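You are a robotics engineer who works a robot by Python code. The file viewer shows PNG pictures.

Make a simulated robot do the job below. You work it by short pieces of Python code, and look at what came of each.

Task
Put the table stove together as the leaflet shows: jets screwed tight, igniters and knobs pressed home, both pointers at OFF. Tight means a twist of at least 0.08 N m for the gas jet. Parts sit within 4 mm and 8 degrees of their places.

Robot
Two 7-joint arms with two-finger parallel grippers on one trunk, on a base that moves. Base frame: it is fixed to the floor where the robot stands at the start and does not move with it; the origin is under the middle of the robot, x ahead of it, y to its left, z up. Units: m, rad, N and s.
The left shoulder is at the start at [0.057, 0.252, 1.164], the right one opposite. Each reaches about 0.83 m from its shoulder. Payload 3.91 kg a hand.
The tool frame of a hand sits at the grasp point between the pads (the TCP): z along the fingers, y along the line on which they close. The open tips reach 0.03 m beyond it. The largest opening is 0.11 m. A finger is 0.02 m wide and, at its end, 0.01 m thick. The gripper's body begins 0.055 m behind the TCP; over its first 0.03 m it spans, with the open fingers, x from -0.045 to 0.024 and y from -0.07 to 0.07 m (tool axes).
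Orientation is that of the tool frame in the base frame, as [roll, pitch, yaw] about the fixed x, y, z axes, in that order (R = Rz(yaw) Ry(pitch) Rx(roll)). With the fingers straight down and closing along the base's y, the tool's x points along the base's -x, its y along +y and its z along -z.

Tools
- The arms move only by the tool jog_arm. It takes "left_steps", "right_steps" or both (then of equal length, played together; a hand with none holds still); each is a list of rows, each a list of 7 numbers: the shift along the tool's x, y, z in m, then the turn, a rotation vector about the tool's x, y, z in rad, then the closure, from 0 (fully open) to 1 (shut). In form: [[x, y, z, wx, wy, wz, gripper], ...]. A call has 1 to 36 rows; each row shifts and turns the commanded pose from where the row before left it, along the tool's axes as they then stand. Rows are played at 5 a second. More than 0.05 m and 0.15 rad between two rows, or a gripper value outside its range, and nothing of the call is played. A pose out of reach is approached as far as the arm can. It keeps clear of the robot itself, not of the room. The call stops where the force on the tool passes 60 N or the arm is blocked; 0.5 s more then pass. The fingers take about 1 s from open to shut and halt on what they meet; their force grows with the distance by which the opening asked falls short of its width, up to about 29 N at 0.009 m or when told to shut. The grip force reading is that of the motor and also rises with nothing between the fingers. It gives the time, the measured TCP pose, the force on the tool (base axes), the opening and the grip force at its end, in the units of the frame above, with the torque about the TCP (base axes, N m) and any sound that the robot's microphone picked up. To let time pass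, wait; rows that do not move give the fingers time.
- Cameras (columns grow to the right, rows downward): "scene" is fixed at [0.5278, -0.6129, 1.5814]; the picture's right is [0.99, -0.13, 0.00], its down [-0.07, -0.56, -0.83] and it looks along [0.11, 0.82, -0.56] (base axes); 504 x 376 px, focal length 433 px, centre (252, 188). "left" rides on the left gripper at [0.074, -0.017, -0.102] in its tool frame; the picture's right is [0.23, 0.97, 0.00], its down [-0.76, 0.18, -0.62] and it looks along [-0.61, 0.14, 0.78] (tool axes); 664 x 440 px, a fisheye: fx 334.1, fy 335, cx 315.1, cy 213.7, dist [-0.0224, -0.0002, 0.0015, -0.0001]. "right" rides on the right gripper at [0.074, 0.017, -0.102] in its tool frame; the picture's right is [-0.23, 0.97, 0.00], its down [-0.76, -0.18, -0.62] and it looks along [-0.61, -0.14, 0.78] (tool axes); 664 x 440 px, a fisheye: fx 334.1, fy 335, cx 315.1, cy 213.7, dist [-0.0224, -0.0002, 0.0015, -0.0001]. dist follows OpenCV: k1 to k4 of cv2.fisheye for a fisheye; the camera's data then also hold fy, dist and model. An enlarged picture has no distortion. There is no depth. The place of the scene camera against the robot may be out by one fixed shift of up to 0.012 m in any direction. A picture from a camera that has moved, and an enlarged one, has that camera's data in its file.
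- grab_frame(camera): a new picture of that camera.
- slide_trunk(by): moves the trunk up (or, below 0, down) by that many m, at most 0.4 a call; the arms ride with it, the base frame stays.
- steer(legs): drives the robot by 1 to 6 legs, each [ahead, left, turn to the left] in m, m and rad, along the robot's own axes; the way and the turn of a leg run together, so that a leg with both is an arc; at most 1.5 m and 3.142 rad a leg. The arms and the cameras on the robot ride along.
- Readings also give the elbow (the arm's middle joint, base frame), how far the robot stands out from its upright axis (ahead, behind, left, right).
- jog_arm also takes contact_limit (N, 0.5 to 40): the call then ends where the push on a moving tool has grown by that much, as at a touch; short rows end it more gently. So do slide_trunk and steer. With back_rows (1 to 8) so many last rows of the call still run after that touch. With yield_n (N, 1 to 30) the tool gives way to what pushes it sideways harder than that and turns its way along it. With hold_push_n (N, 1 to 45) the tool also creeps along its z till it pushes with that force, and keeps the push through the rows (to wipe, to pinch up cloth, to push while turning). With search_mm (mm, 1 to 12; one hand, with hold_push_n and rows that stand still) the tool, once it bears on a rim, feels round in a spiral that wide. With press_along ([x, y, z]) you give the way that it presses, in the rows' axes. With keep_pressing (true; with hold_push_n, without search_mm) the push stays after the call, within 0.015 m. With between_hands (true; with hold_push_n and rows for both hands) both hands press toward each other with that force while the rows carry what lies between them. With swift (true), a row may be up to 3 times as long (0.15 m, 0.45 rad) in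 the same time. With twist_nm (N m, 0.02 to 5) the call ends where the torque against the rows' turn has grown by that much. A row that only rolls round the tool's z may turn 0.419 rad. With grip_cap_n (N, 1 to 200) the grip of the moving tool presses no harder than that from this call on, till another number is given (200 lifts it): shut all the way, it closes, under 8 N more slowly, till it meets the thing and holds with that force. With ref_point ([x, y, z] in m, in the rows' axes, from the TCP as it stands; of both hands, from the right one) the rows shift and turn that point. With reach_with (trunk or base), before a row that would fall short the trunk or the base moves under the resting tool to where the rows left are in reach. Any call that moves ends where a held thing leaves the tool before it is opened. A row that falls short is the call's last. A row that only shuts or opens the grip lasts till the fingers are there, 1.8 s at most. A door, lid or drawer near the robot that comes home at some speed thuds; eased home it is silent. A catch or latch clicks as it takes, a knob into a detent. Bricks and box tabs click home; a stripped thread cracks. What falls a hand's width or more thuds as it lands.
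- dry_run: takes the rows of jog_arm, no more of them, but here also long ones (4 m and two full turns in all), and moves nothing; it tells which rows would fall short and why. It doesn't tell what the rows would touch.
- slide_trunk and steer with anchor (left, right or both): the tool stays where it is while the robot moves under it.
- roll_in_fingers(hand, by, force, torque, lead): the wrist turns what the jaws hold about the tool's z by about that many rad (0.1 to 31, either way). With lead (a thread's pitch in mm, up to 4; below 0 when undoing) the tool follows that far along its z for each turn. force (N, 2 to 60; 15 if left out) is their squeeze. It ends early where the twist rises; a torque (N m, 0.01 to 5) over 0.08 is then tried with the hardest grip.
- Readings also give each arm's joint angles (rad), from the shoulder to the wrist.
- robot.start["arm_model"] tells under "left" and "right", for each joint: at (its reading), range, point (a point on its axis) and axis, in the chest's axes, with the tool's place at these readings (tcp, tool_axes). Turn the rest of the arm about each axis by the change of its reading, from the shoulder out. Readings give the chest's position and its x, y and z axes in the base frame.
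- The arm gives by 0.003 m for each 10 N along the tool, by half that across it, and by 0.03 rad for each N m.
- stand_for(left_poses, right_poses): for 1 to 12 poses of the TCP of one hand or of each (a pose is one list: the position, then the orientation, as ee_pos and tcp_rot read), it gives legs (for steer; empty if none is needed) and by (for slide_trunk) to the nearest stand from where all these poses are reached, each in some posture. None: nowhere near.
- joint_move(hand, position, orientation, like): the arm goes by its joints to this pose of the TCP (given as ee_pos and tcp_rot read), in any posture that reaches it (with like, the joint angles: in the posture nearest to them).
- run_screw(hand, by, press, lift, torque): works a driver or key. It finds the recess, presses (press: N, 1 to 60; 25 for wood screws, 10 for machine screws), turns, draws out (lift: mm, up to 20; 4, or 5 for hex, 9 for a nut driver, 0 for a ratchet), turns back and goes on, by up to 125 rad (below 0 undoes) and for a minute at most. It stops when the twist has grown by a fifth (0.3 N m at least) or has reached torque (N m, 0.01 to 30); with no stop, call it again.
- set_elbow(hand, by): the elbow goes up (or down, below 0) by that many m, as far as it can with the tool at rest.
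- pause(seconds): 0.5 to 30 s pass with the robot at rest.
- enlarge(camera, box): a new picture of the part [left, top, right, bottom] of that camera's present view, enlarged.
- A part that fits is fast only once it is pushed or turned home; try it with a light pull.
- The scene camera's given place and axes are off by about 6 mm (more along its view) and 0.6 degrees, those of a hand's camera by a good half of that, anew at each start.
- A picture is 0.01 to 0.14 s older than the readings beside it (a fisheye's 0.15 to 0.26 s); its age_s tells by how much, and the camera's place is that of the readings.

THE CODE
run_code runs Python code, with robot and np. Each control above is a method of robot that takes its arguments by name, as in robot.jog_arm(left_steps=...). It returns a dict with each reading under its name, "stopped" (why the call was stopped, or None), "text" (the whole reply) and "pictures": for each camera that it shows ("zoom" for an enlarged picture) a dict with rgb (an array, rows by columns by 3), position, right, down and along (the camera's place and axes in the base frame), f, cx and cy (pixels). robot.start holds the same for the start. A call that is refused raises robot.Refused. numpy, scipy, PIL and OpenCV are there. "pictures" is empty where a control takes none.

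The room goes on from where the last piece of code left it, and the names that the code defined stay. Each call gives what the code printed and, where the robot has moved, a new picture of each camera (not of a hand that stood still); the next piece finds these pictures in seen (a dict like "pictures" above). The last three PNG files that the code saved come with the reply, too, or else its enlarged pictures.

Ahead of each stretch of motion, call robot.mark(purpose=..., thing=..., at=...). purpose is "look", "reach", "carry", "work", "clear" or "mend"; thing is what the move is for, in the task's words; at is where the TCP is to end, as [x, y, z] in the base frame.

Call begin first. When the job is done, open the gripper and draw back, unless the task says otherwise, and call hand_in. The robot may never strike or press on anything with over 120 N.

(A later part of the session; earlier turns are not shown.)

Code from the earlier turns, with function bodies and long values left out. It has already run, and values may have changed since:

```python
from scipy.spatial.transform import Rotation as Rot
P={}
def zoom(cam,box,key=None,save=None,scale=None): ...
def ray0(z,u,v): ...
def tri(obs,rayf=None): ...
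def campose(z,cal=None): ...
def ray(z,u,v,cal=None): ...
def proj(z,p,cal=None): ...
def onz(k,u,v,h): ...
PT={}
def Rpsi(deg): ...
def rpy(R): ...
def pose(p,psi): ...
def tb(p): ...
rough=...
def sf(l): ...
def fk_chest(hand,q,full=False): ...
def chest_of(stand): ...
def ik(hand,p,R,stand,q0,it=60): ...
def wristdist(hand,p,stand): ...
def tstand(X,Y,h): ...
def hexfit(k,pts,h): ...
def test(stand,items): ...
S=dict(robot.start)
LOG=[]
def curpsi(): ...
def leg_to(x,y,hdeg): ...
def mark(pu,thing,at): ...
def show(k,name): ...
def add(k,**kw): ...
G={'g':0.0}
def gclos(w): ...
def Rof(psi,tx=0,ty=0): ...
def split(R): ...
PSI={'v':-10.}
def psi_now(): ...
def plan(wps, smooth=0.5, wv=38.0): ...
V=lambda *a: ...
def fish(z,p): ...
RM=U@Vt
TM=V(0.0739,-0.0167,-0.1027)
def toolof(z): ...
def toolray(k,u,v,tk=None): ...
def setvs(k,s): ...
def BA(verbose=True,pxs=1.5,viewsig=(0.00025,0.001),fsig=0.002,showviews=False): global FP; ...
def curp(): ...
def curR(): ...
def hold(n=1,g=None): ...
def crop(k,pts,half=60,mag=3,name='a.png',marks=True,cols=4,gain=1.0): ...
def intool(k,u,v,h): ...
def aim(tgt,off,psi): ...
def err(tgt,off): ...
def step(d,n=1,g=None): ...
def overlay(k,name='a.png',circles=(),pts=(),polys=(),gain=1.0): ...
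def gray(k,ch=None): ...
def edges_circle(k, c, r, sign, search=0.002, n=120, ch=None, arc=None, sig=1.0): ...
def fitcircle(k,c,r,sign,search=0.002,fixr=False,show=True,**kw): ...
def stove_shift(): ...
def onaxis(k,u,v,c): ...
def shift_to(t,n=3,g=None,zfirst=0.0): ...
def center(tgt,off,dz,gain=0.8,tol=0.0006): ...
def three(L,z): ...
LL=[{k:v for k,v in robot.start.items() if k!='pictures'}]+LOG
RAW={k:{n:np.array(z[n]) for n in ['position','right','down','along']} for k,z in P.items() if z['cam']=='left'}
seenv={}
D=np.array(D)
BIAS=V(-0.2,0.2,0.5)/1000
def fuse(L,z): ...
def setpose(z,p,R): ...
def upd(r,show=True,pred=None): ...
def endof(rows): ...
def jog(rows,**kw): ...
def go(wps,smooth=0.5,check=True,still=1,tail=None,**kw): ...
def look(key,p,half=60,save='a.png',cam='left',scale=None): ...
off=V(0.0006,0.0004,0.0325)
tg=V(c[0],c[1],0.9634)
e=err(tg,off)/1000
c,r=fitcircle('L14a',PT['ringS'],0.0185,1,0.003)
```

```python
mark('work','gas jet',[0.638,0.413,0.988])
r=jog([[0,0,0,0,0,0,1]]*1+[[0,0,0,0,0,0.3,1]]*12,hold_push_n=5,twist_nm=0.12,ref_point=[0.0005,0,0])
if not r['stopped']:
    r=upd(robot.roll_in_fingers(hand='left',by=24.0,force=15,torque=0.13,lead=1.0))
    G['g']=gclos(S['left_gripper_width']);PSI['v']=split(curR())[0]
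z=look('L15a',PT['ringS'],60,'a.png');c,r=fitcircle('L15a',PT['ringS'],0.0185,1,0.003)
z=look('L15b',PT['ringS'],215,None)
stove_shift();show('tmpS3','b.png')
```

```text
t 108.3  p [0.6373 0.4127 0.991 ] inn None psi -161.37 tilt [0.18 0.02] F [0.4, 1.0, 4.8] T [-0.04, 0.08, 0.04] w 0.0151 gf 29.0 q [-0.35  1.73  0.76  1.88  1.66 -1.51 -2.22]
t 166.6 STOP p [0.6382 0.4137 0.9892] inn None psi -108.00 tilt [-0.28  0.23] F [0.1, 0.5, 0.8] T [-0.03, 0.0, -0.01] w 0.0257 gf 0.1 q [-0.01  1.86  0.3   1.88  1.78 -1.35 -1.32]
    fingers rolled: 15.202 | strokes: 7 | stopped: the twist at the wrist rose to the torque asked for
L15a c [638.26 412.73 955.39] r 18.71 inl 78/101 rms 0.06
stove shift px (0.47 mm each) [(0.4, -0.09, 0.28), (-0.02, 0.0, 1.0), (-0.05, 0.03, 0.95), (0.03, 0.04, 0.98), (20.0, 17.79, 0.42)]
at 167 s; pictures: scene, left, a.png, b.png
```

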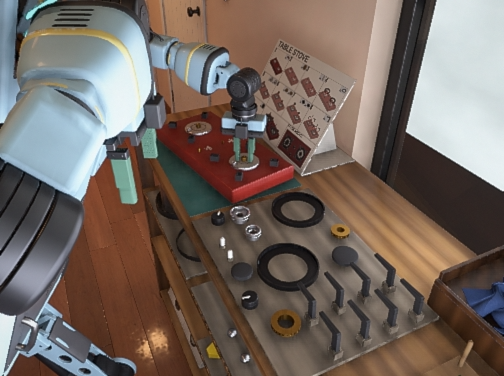

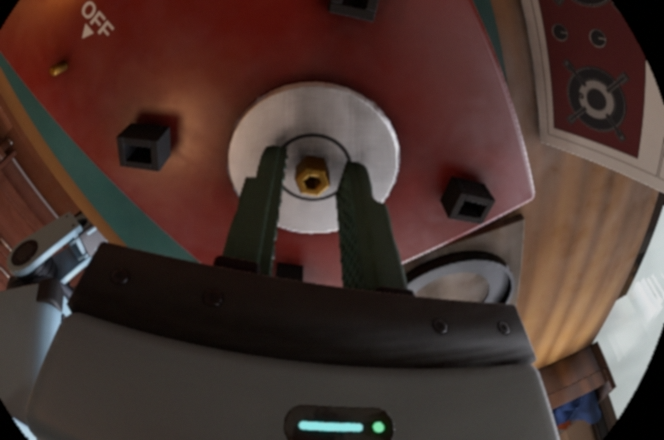

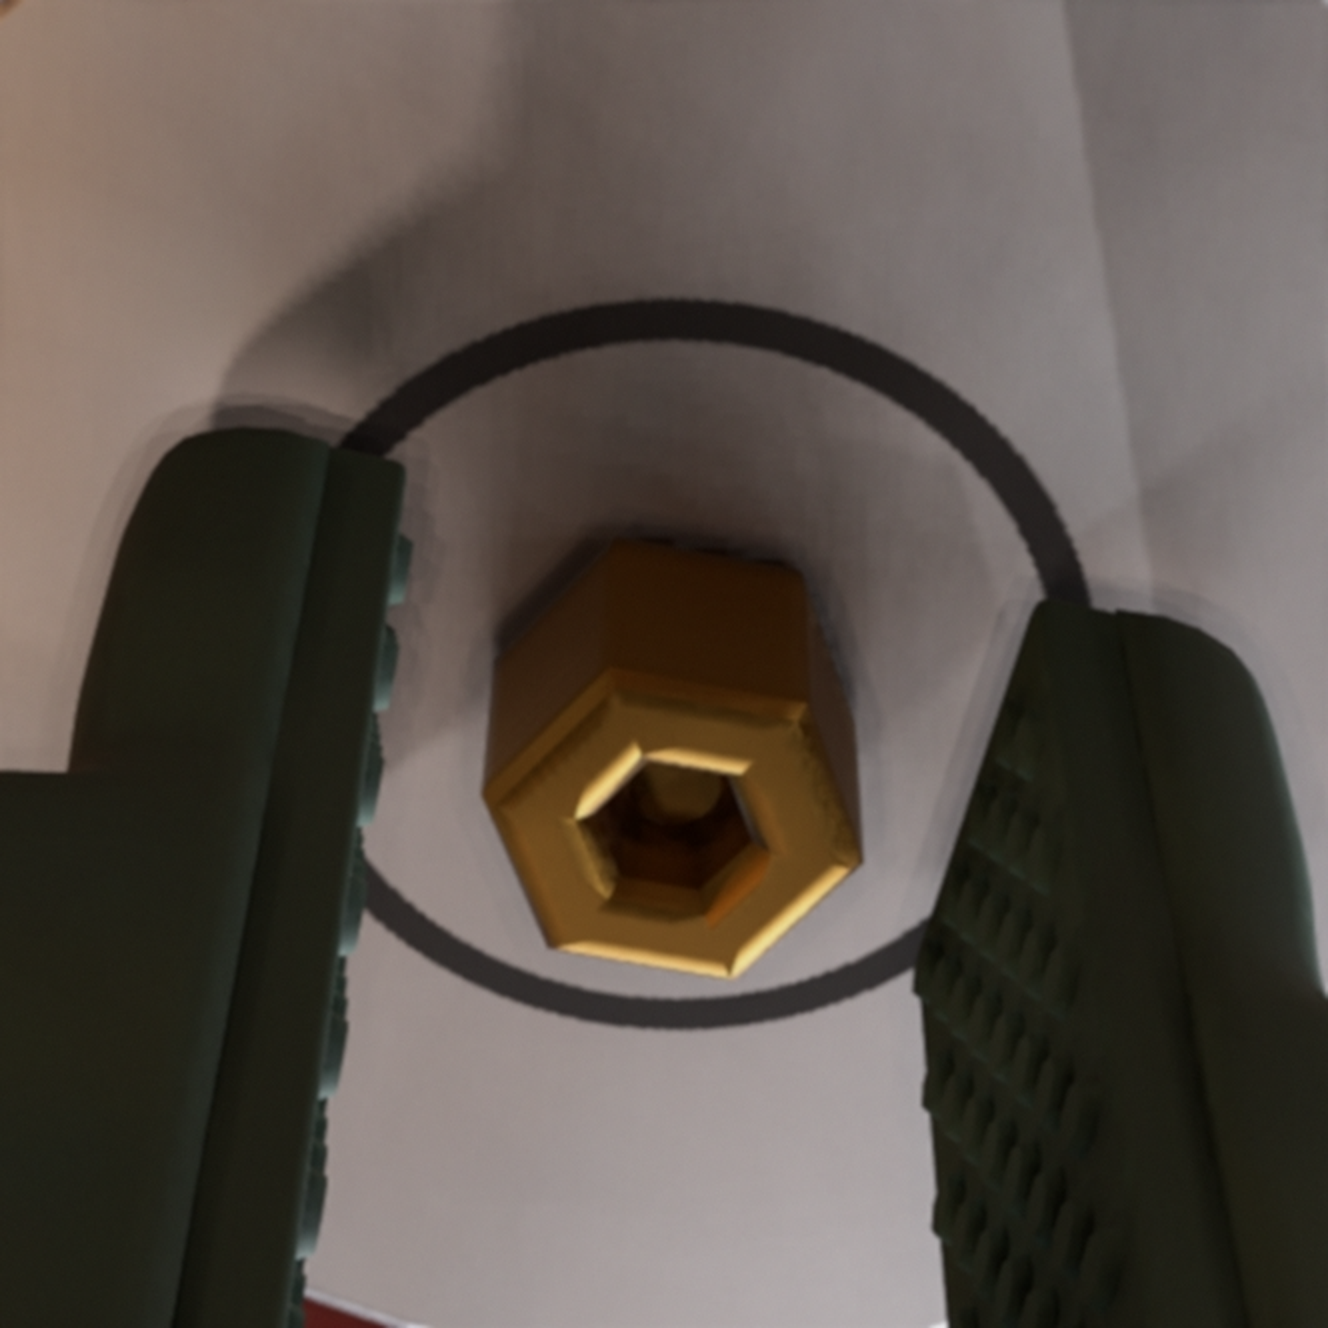

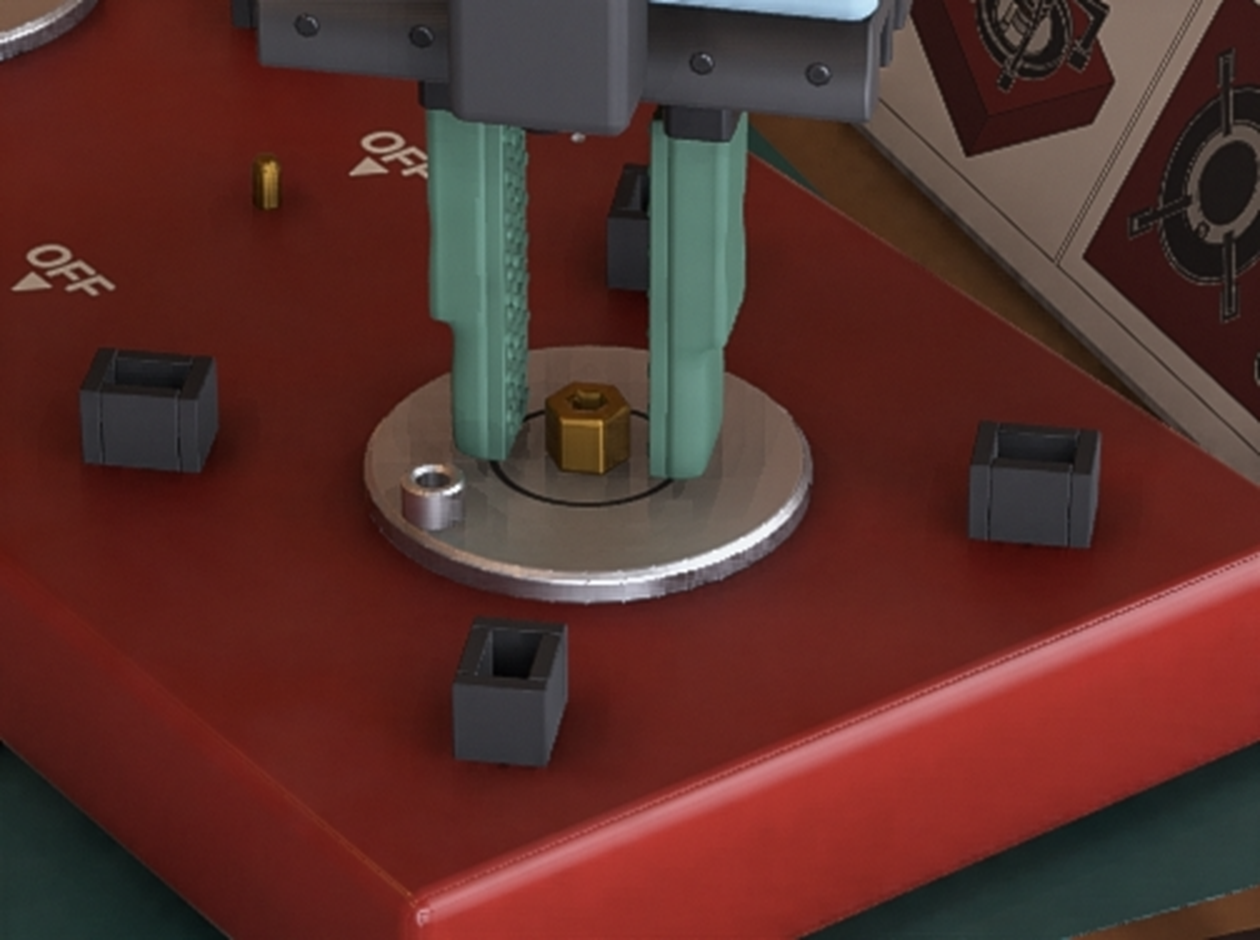

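```python
add('L15a',ringS=tuple(proj(P['L15a'],c)))
print([np.linalg.norm((onz('L15a',u,v,c[2])-c)[:2])*1000 for u,v in [(612,541),(801,568),(496,660)]])
iA=PT['ignA'];p0=curp()
mark('reach','igniter',[iA[0],iA[1],0.9485])
go([dict(p=V(p0[0],p0[1],1.025),v=0.12),dict(p=V(p0[0]-0.01,p0[1]-0.04,1.045),tilt=(0,0),psi=-95),dict(p=V(iA[0]+0.01,iA[1]+0.04,1.04),psi=0,w=0.024),dict(p=V(iA[0],iA[1],1.01),psi=10),dict(p=V(iA[0],iA[1],0.972),v=0.1)],still=2)
z=look('L16a',iA-[0,0,0.005],55,None)
overlay('L16a',pts=[PT['ignA']],circles=[(PT['ignA']-[0,0,0.0215],0.007),(PT['ignA']-[0,0,0.006],0.005)])
```

```text
[np.float64(8.009818552443578), np.float64(8.267072418500664), np.float64(8.13428555429852)]
t 171.6  p [0.5561 0.1219 0.9717] inn [ 0.9  1.1 -0.3] psi 9.72 tilt [-0.12 -0.3 ] F [-0.4, 0.0, 0.4] T [-0.02, -0.01, -0.04] w 0.0246 gf 0.0 q [-0.58  2.44  0.94  2.23  1.77 -1.13  1.7 ]
at 172 s; pictures: scene, left, a.png
```

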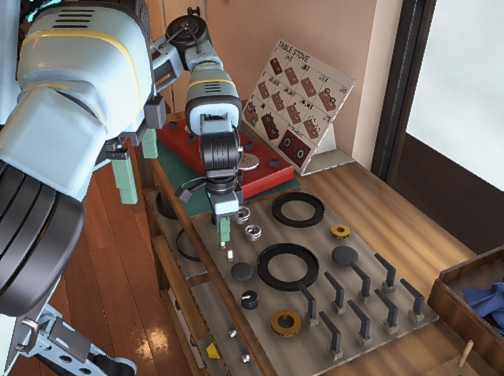

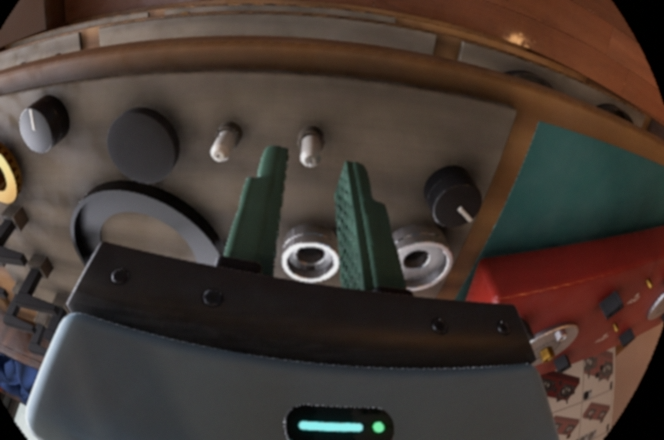

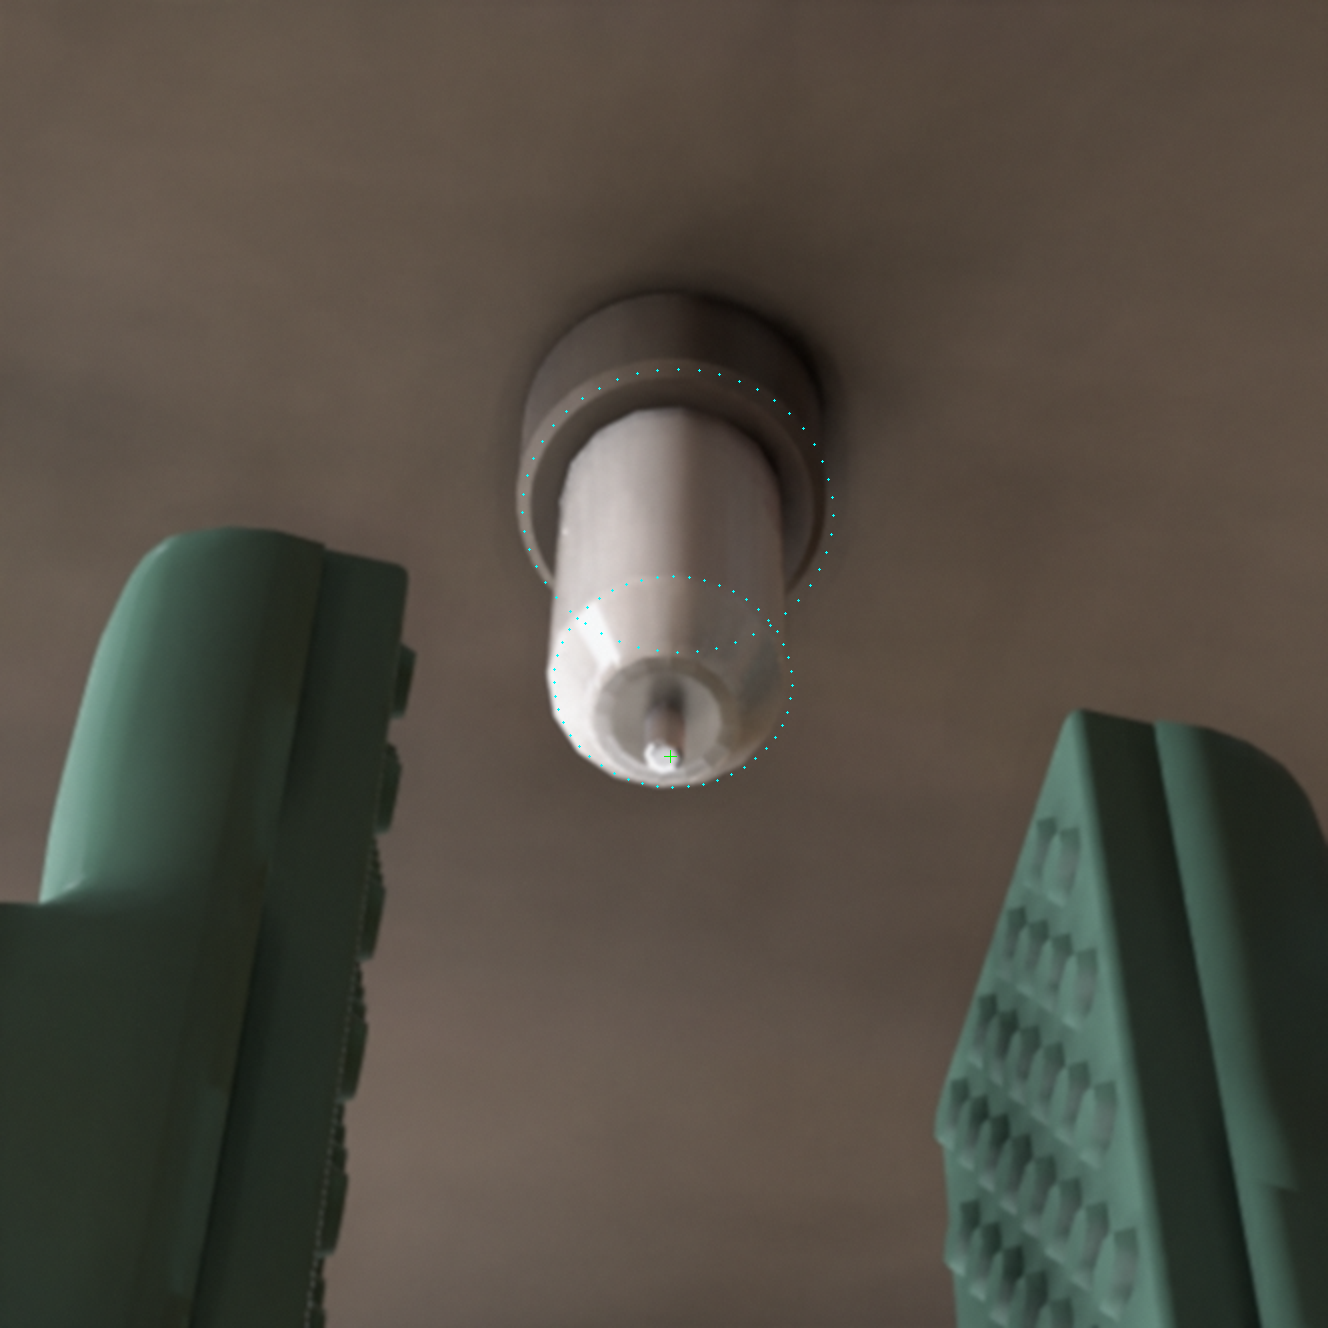

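```python
look('L16b',PT['knobA_in'],55,None);look('L16c',PT['knobB_in'],50,None);look('L16d',rough['capS'],70,None);look('L16e',PT['baseS'],55,None);look('L16f',PT['baseL'],65,None)
q=onz('L16a',663,757,PT['ignA'][2]);add('L16a',ignA=(663,757))
t=V(q[0],q[1],0.9487)-curR()@V(0,0.0003,0)
jog(shift_to(t)+hold(1,gclos(0.018))+hold(2,1.0))
print(curR().T@(q-curp()))
z=look('L17a',q-[0,0,0.008],55,'a.png')
```

```text
t 173.6  p [0.5545 0.1199 0.9472] inn [-1.3 -0.5 -2.2] psi 9.67 tilt [-0.04 -0.19] F [0.0, -0.1, 0.5] T [0.01, 0.02, -0.02] w 0.0088 gf 29.1 q [-0.7   2.44  0.96  2.22  1.67 -1.13  1.74]
[-0.0009  0.0005  0.0102]
at 174 s; pictures: scene, left, a.png
```

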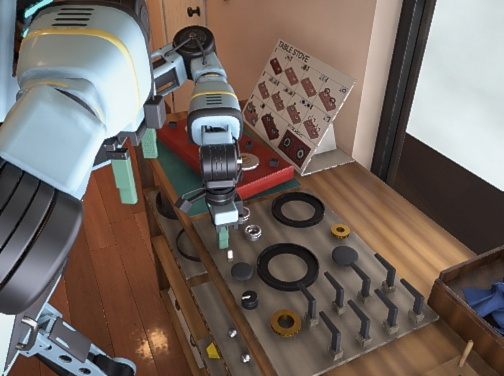

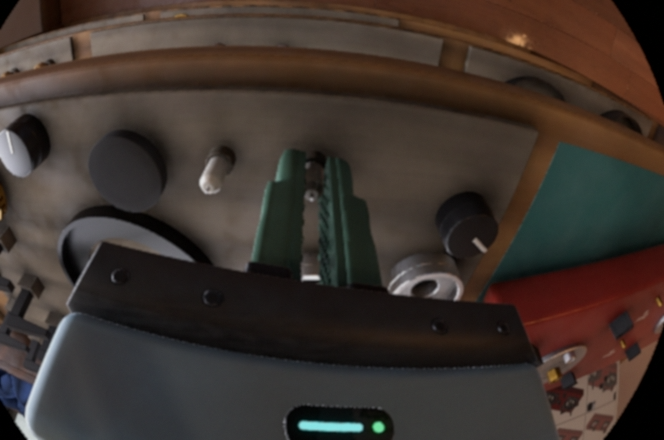

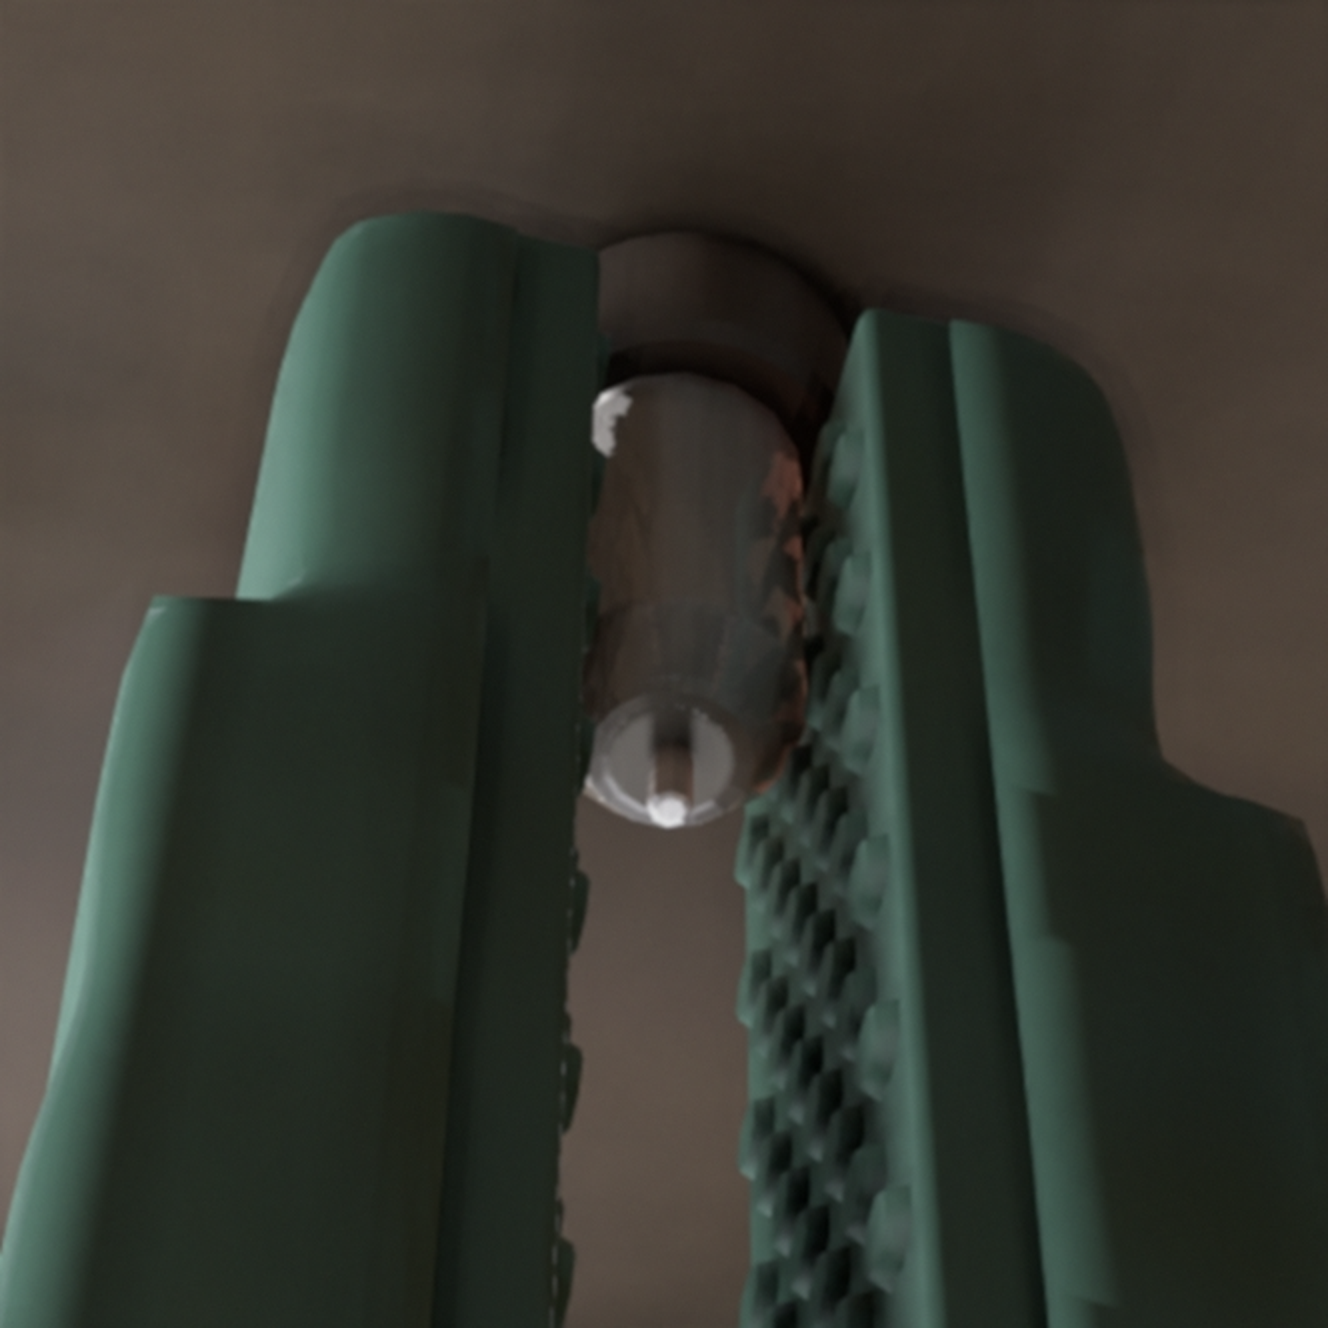

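```python
kL=PT['sockL'];p0=curp();off=V(-0.0009,0.0003,0.0397)
t=aim(kL,off,29)
mark('carry','igniter',t-[0,0,0.008])
go([dict(p=p0+[0,0,0.015],v=0.05),dict(p=V(p0[0],p0[1],1.0),v=0.15),dict(p=V(p0[0],p0[1]+0.06,1.05),tilt=(0,0)),dict(p=V(t[0],t[1]-0.03,1.05),psi=29),dict(p=t+[0,0,0.018],v=0.1)],still=2)
z=look('L18a',kL+[0,0,0.015],55,'a.png')
z=look('S18',kL+[0,0,0.02],42,'b.png','scene')
```

```text
t 178.1  p [0.4832 0.6114 1.0219] inn [-2.6 -2.3  1.1] psi 29.01 tilt [0.09 0.41] F [-0.4, 0.4, -0.2] T [-0.02, 0.0, 0.04] w 0.0088 gf 29.2 q [-0.81  1.12  1.55  1.84  1.5  -1.89  0.5 ]
at 178 s; pictures: scene, left, a.png, b.png
```

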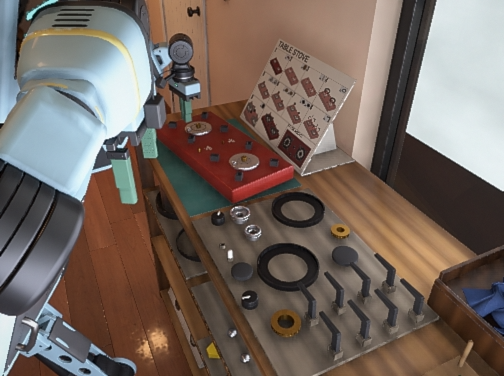

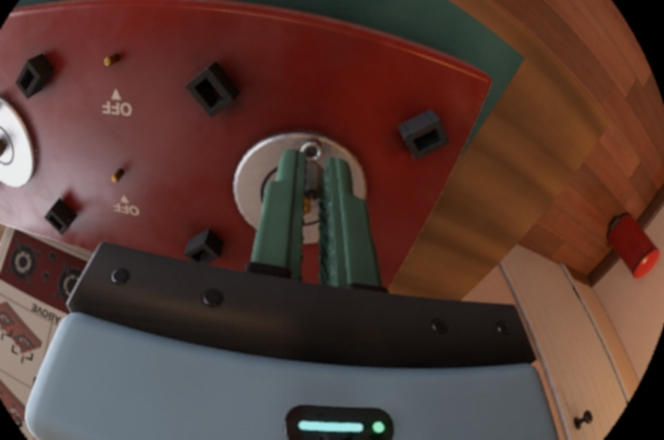

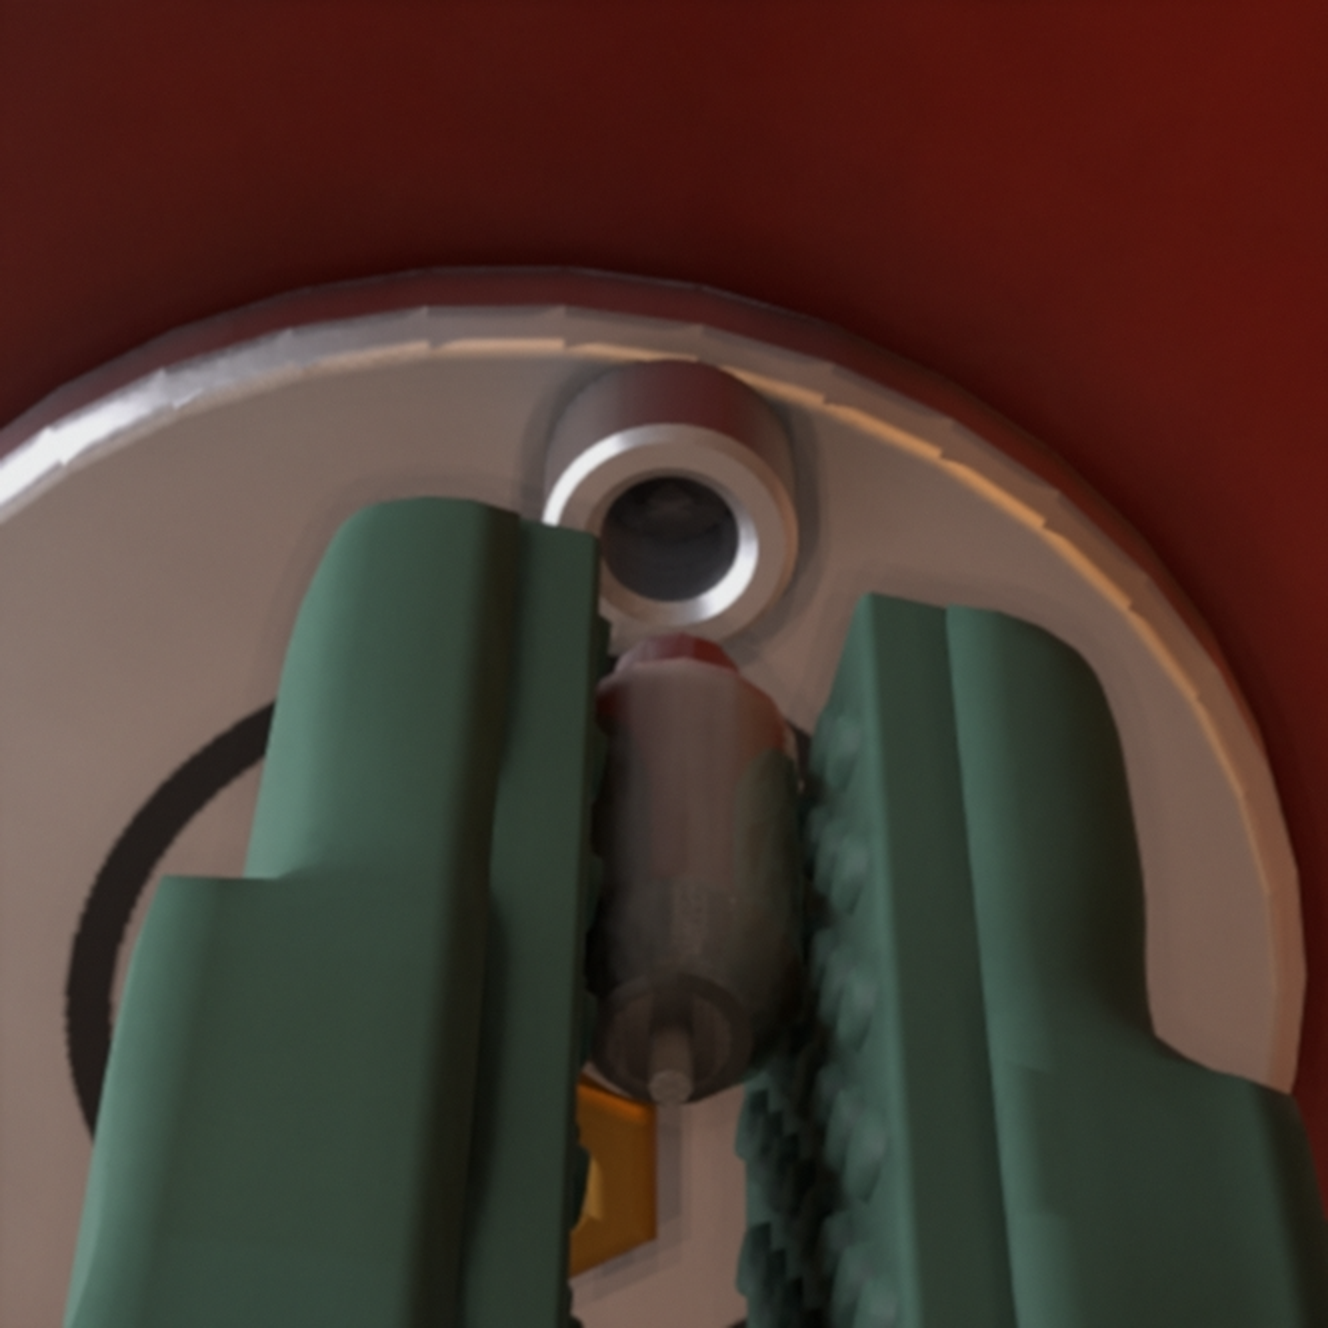

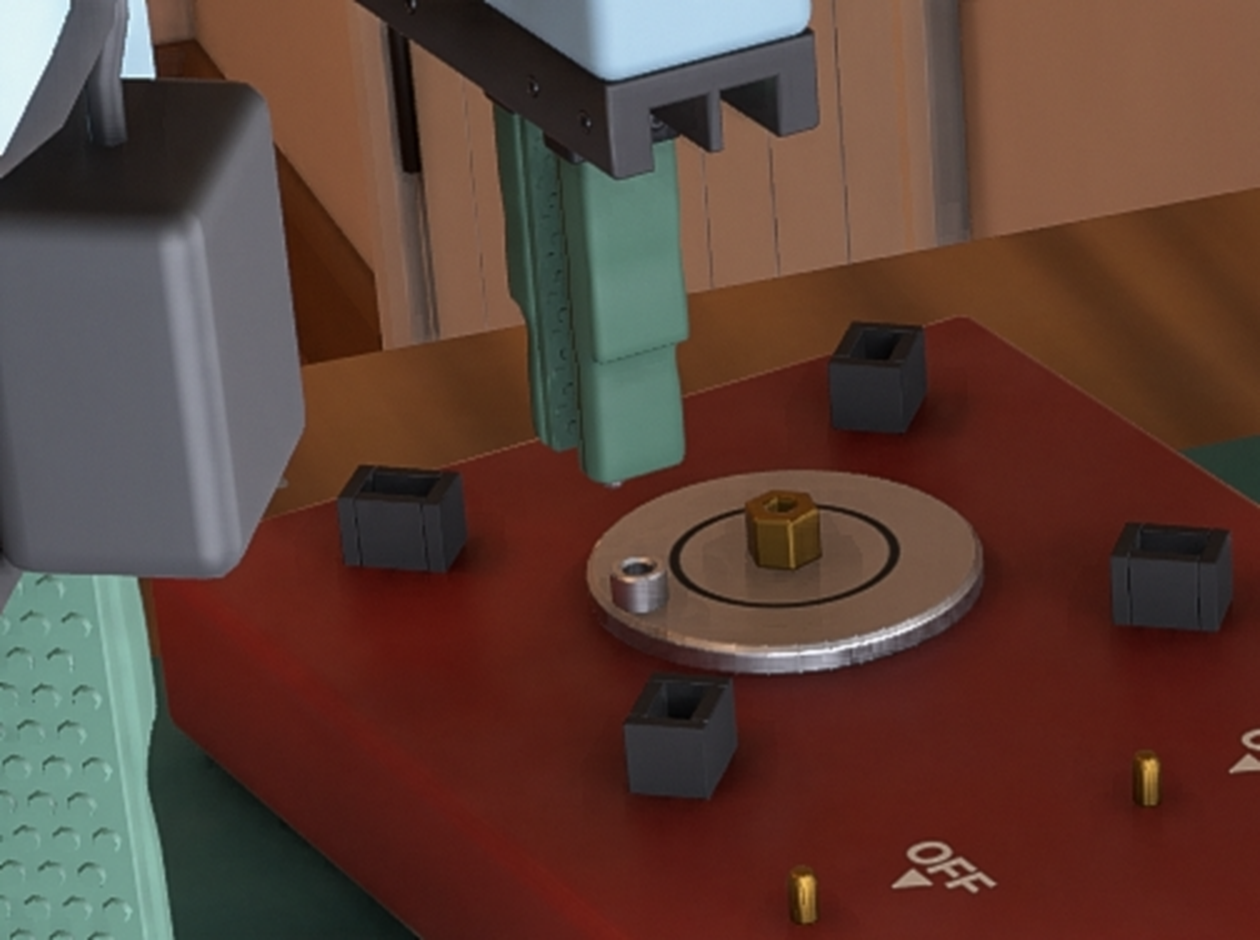

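```python
q=onz('L18a',670,539,0.9624);print(q,PT['sockL'])
print('tip',intool('L18a',671,1085,0.0102),'body edge',intool('L18a',680,657,0.0317),'stem edge',intool('L18a',677,634,0.0387))
print('holder edge in grip',onz('L17a',685,232,0.9078),onz('L16a',675,290,0.9078))
add('L18a',sockL=(670,546))
tg=V(q[0],q[1],0.9632)
e=err(tg,off)
```

```text
[0.4869 0.6148 0.9624] [0.4863 0.6143 0.9631]
tip [-0.0009  0.0004  0.0102] body edge [ 0.0042 -0.0006  0.0317] stem edge [ 0.0014 -0.0001  0.0387]
holder edge in grip [0.5485 0.1179 0.9078] [0.5486 0.1178 0.9078]
part-target mm [-3.34 -2.67 19.02]
at 178 s; pictures: none, as the robot has not moved
```

```python
off=V(-0.0009,0.0004,0.0397)
t=aim(tg,off,29)
go([dict(p=t+[0,0,0.009],tilt=(0,0),psi=29,v=0.05),dict(p=t+[0,0,0.003],v=0.03)],smooth=0.3)
err(tg,off)
z=look('L19a',kL+[0,0,0.005],55,None)
c,r=fitcircle('L19a',V(*PT['ringL'][:2],0.9554),0.0245,1,0.003)
overlay('L19a',circles=[(tg-[0,0,0.0005],0.006),(V(tg[0],tg[1],0.9554),0.006),(V(*PT['ringL'][:2],0.9554),0.0245)],gain=1.3)
```

```text
t 179.2  p [0.4865 0.613  1.0054] inn [ 0.4 -1.5 -0.8] psi 29.40 tilt [ 0.06 -0.07] F [0.8, 0.4, -0.2] T [0.01, 0.01, -0.04] w 0.0088 gf 29.1 q [-0.8   1.11  1.5   1.84  1.49 -1.83  0.5 ]
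part-target mm [ 0.3  -0.95  2.47]
L19a c [515.45 629.46 955.4 ] r 23.06 inl 35/64 rms 0.08
at 179 s; pictures: scene, left, a.png
```

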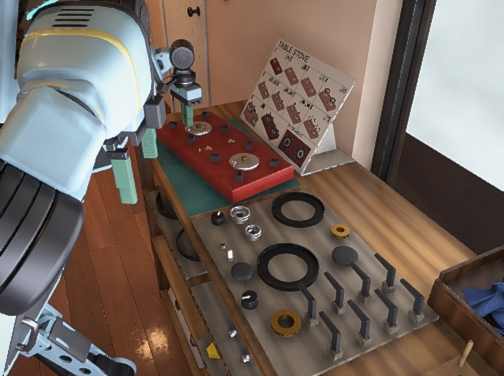

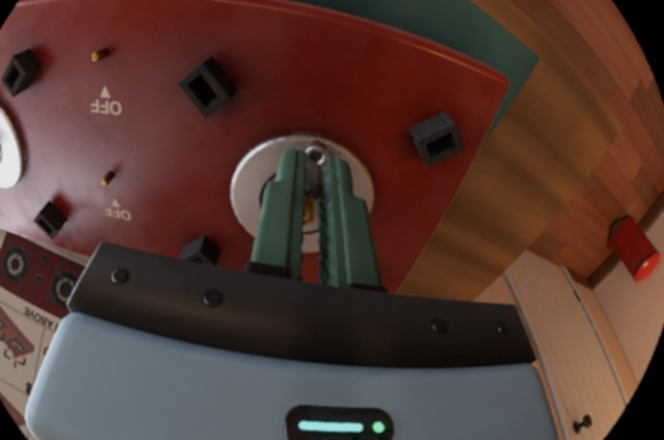

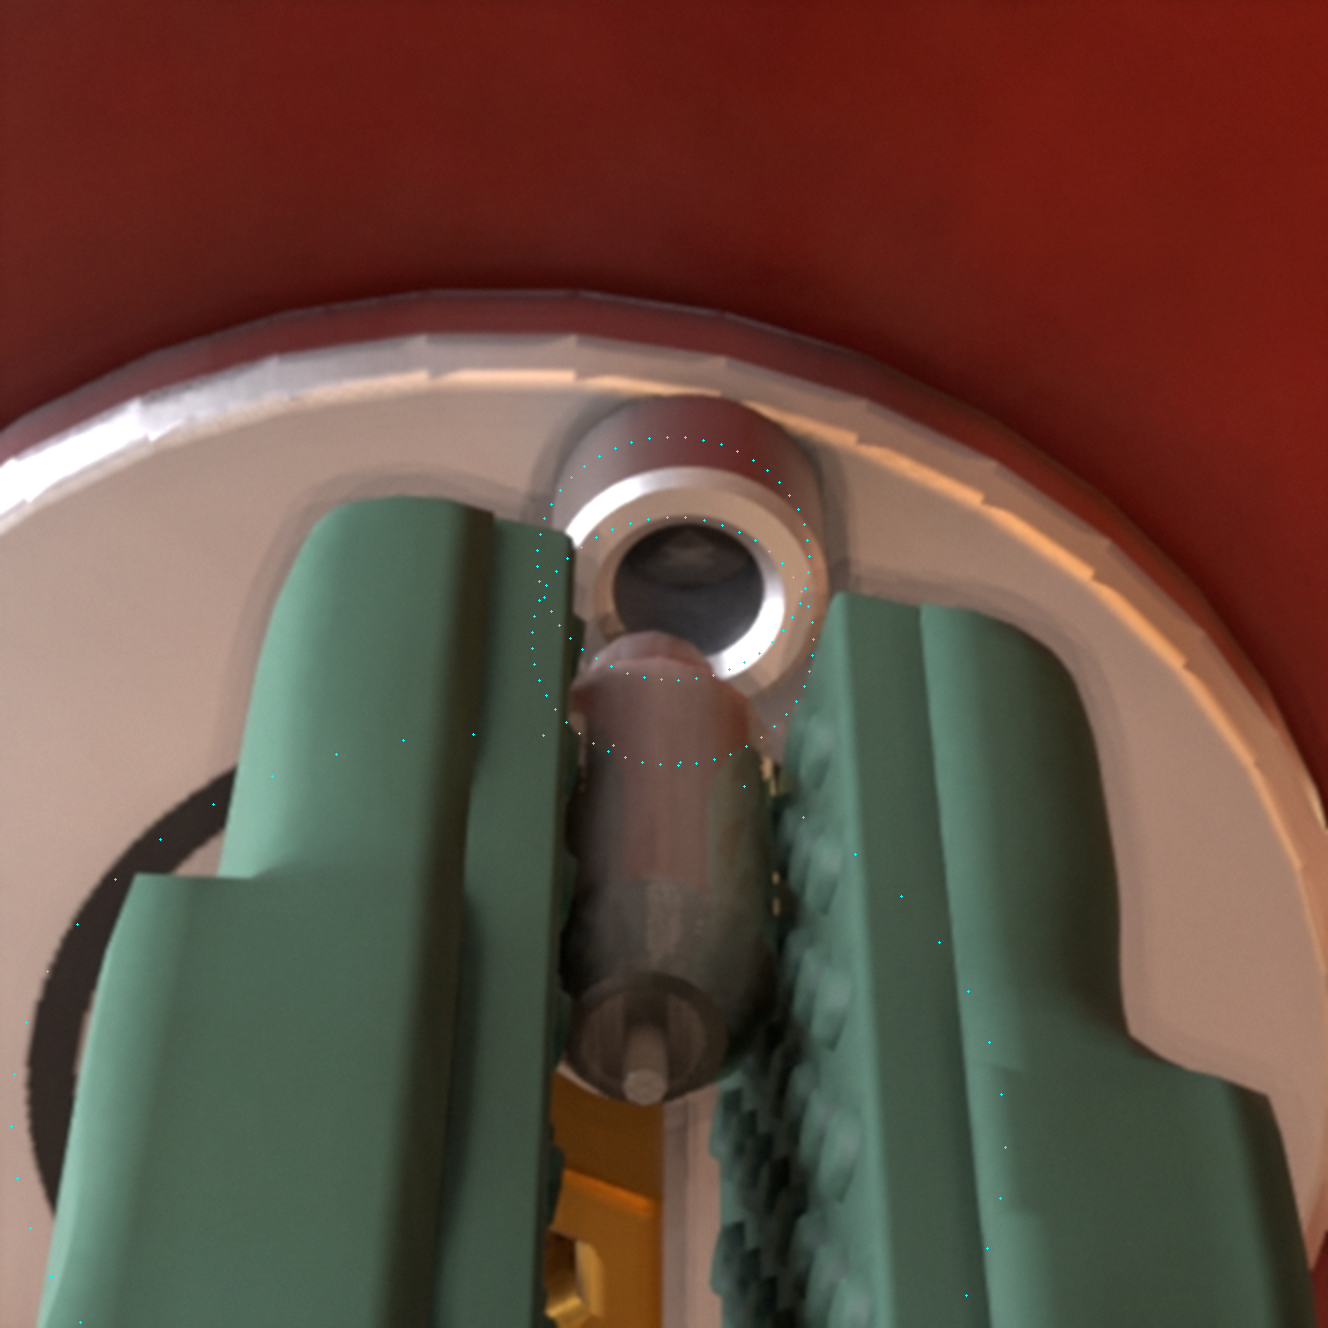

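```python
print(onz('L19a',690,590,0.9624))
r=upd(robot.pause(seconds=0.5))
z=look('L20a',kL+[0,0,0.005],55,None)
overlay('L20a',circles=[(tg-[0,0,0.0005],0.006),(V(tg[0],tg[1],0.9554),0.006),(V(*PT['ringL'][:2],0.9554),0.0245)],gain=1.3)
print([np.round(t[0],4) for t in three(LOG[-1],dict(robot.grab_frame(camera='left')['pictures']['left'],cam='left'))])
```

```text
[0.4846 0.6137 0.9624]
t 179.7  p [0.4867 0.6125 1.0052] inn None psi 29.40 tilt [ 0.06 -0.07] F [-0.7, -0.7, 1.0] T [0.02, -0.01, 0.0] w 0.0088 gf 28.7 q [-0.8   1.11  1.5   1.84  1.49 -1.83  0.5 ]
[array([0.4867, 0.6129, 1.0051]), array([0.4862, 0.612 , 1.0048]), array([0.4872, 0.613 , 1.0057])]
at 180 s; pictures: scene, a.png
```

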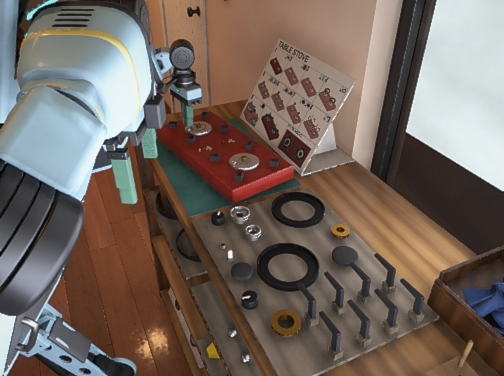

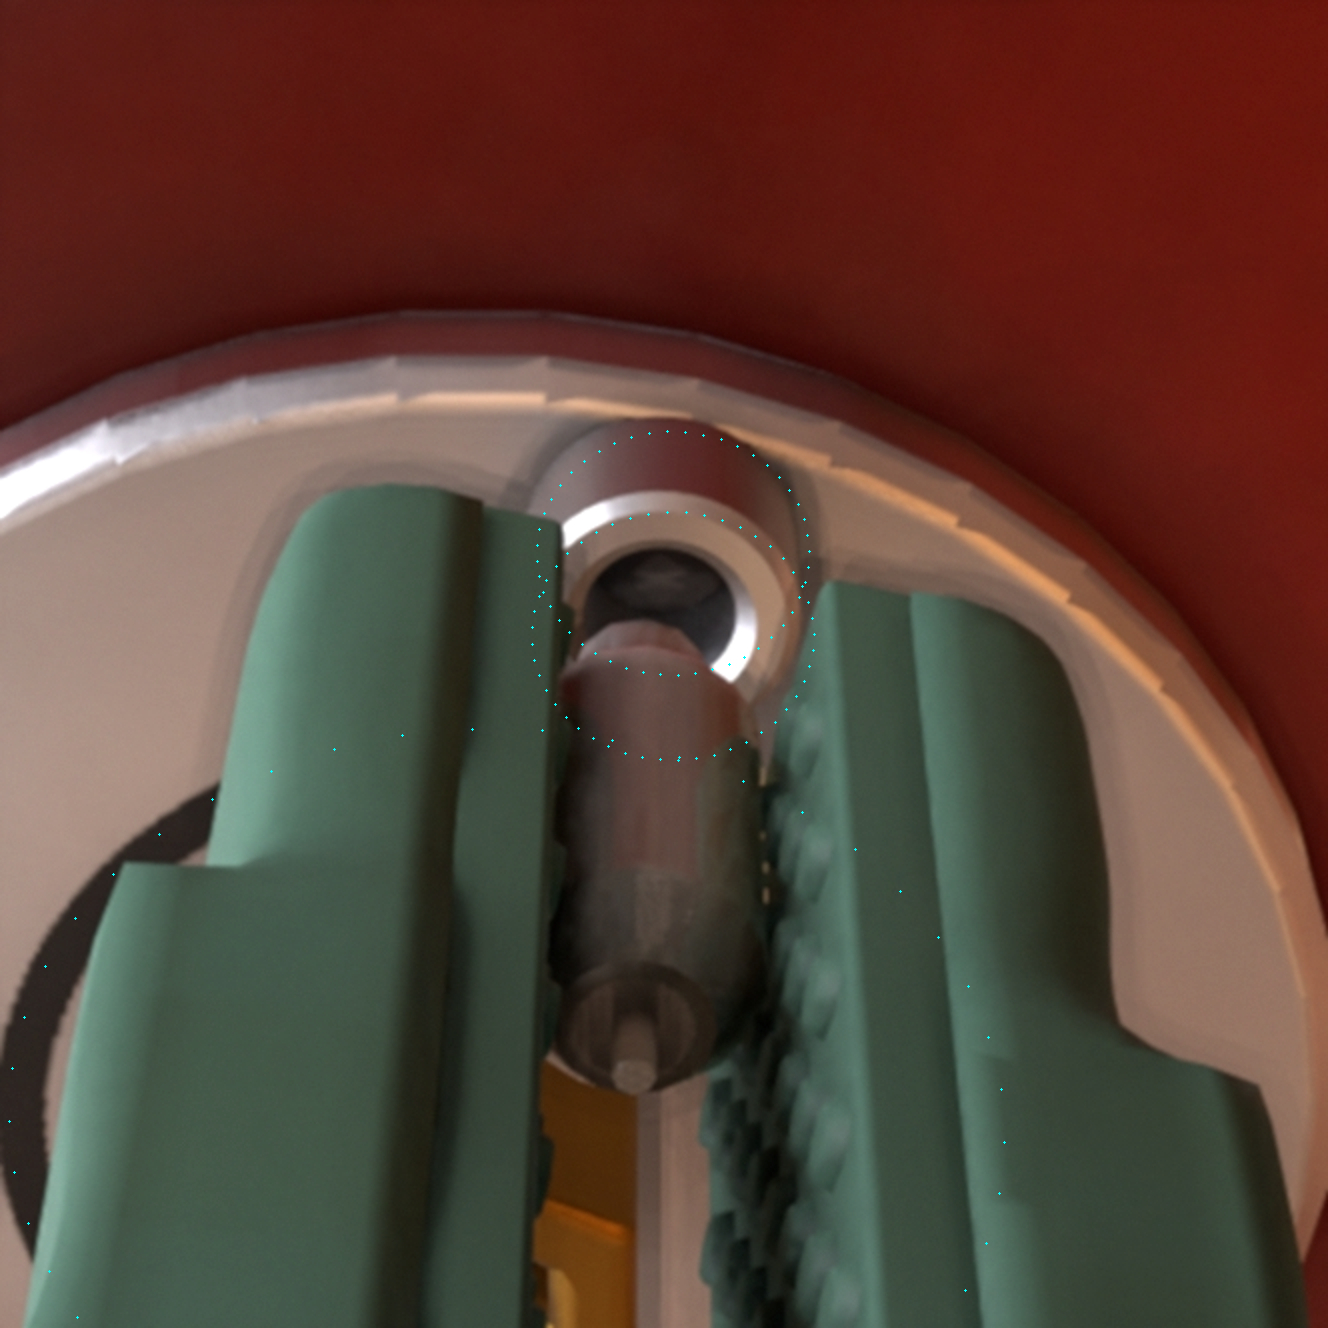

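```python
q=onz('L20a',660,618,0.9624);print(q)
tg=V(q[0],q[1],0.9632);e=err(tg,off)/1000
mark('work','igniter',tg+[0,0,0.032])
jog(step([-e[0],-e[1],-0.0005],1)+hold(1)+step([0,0,-0.012],8),contact_limit=4)
err(tg,off);
```

```text
[0.4866 0.6138 0.9624]
part-target mm [ 0.69 -0.49  2.31]
t 181.9 STOP p [0.4866 0.6146 0.9995] inn None psi 29.49 tilt [ 0.04 -0.11] F [-0.4, -0.3, -0.5] T [-0.05, 0.03, 0.0] w 0.0088 gf 29.1 q [-0.8   1.11  1.48  1.84  1.48 -1.82  0.49]
    stopped in row 8 (left hand): the force on the tool changed by as much as was asked; the commanded pose now lies on the row's line, as far along as the tool got
part-target mm [ 0.69  1.62 -3.44]
at 182 s; pictures: scene, left
```

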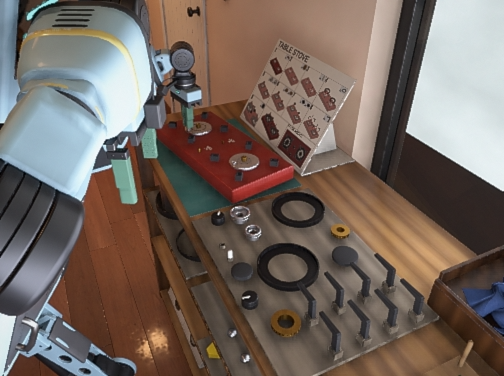

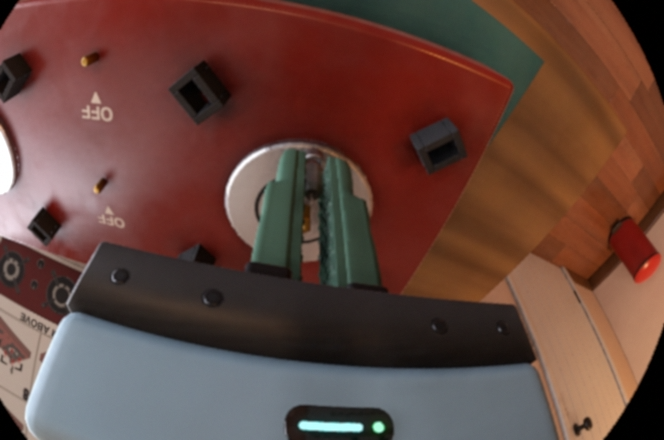

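```python
jog(hold(9),hold_push_n=18)
err(tg,off)
z=look('L21a',kL+[0,0,0.008],55,None);overlay('L21a',gain=1.5)
print('tip',)
```

```text
t 183.8  p [0.4866 0.6141 0.9933] inn None psi 29.39 tilt [ 0.32 -0.2 ] F [-3.7, 2.8, 15.8] T [0.13, 0.11, 0.02] w 0.0088 gf 28.8 q [-0.8   1.11  1.46  1.84  1.47 -1.8   0.49]
    heard: snap
part-target mm [ 0.67  1.24 -9.58]
tip
at 184 s; pictures: scene, left, a.png
```

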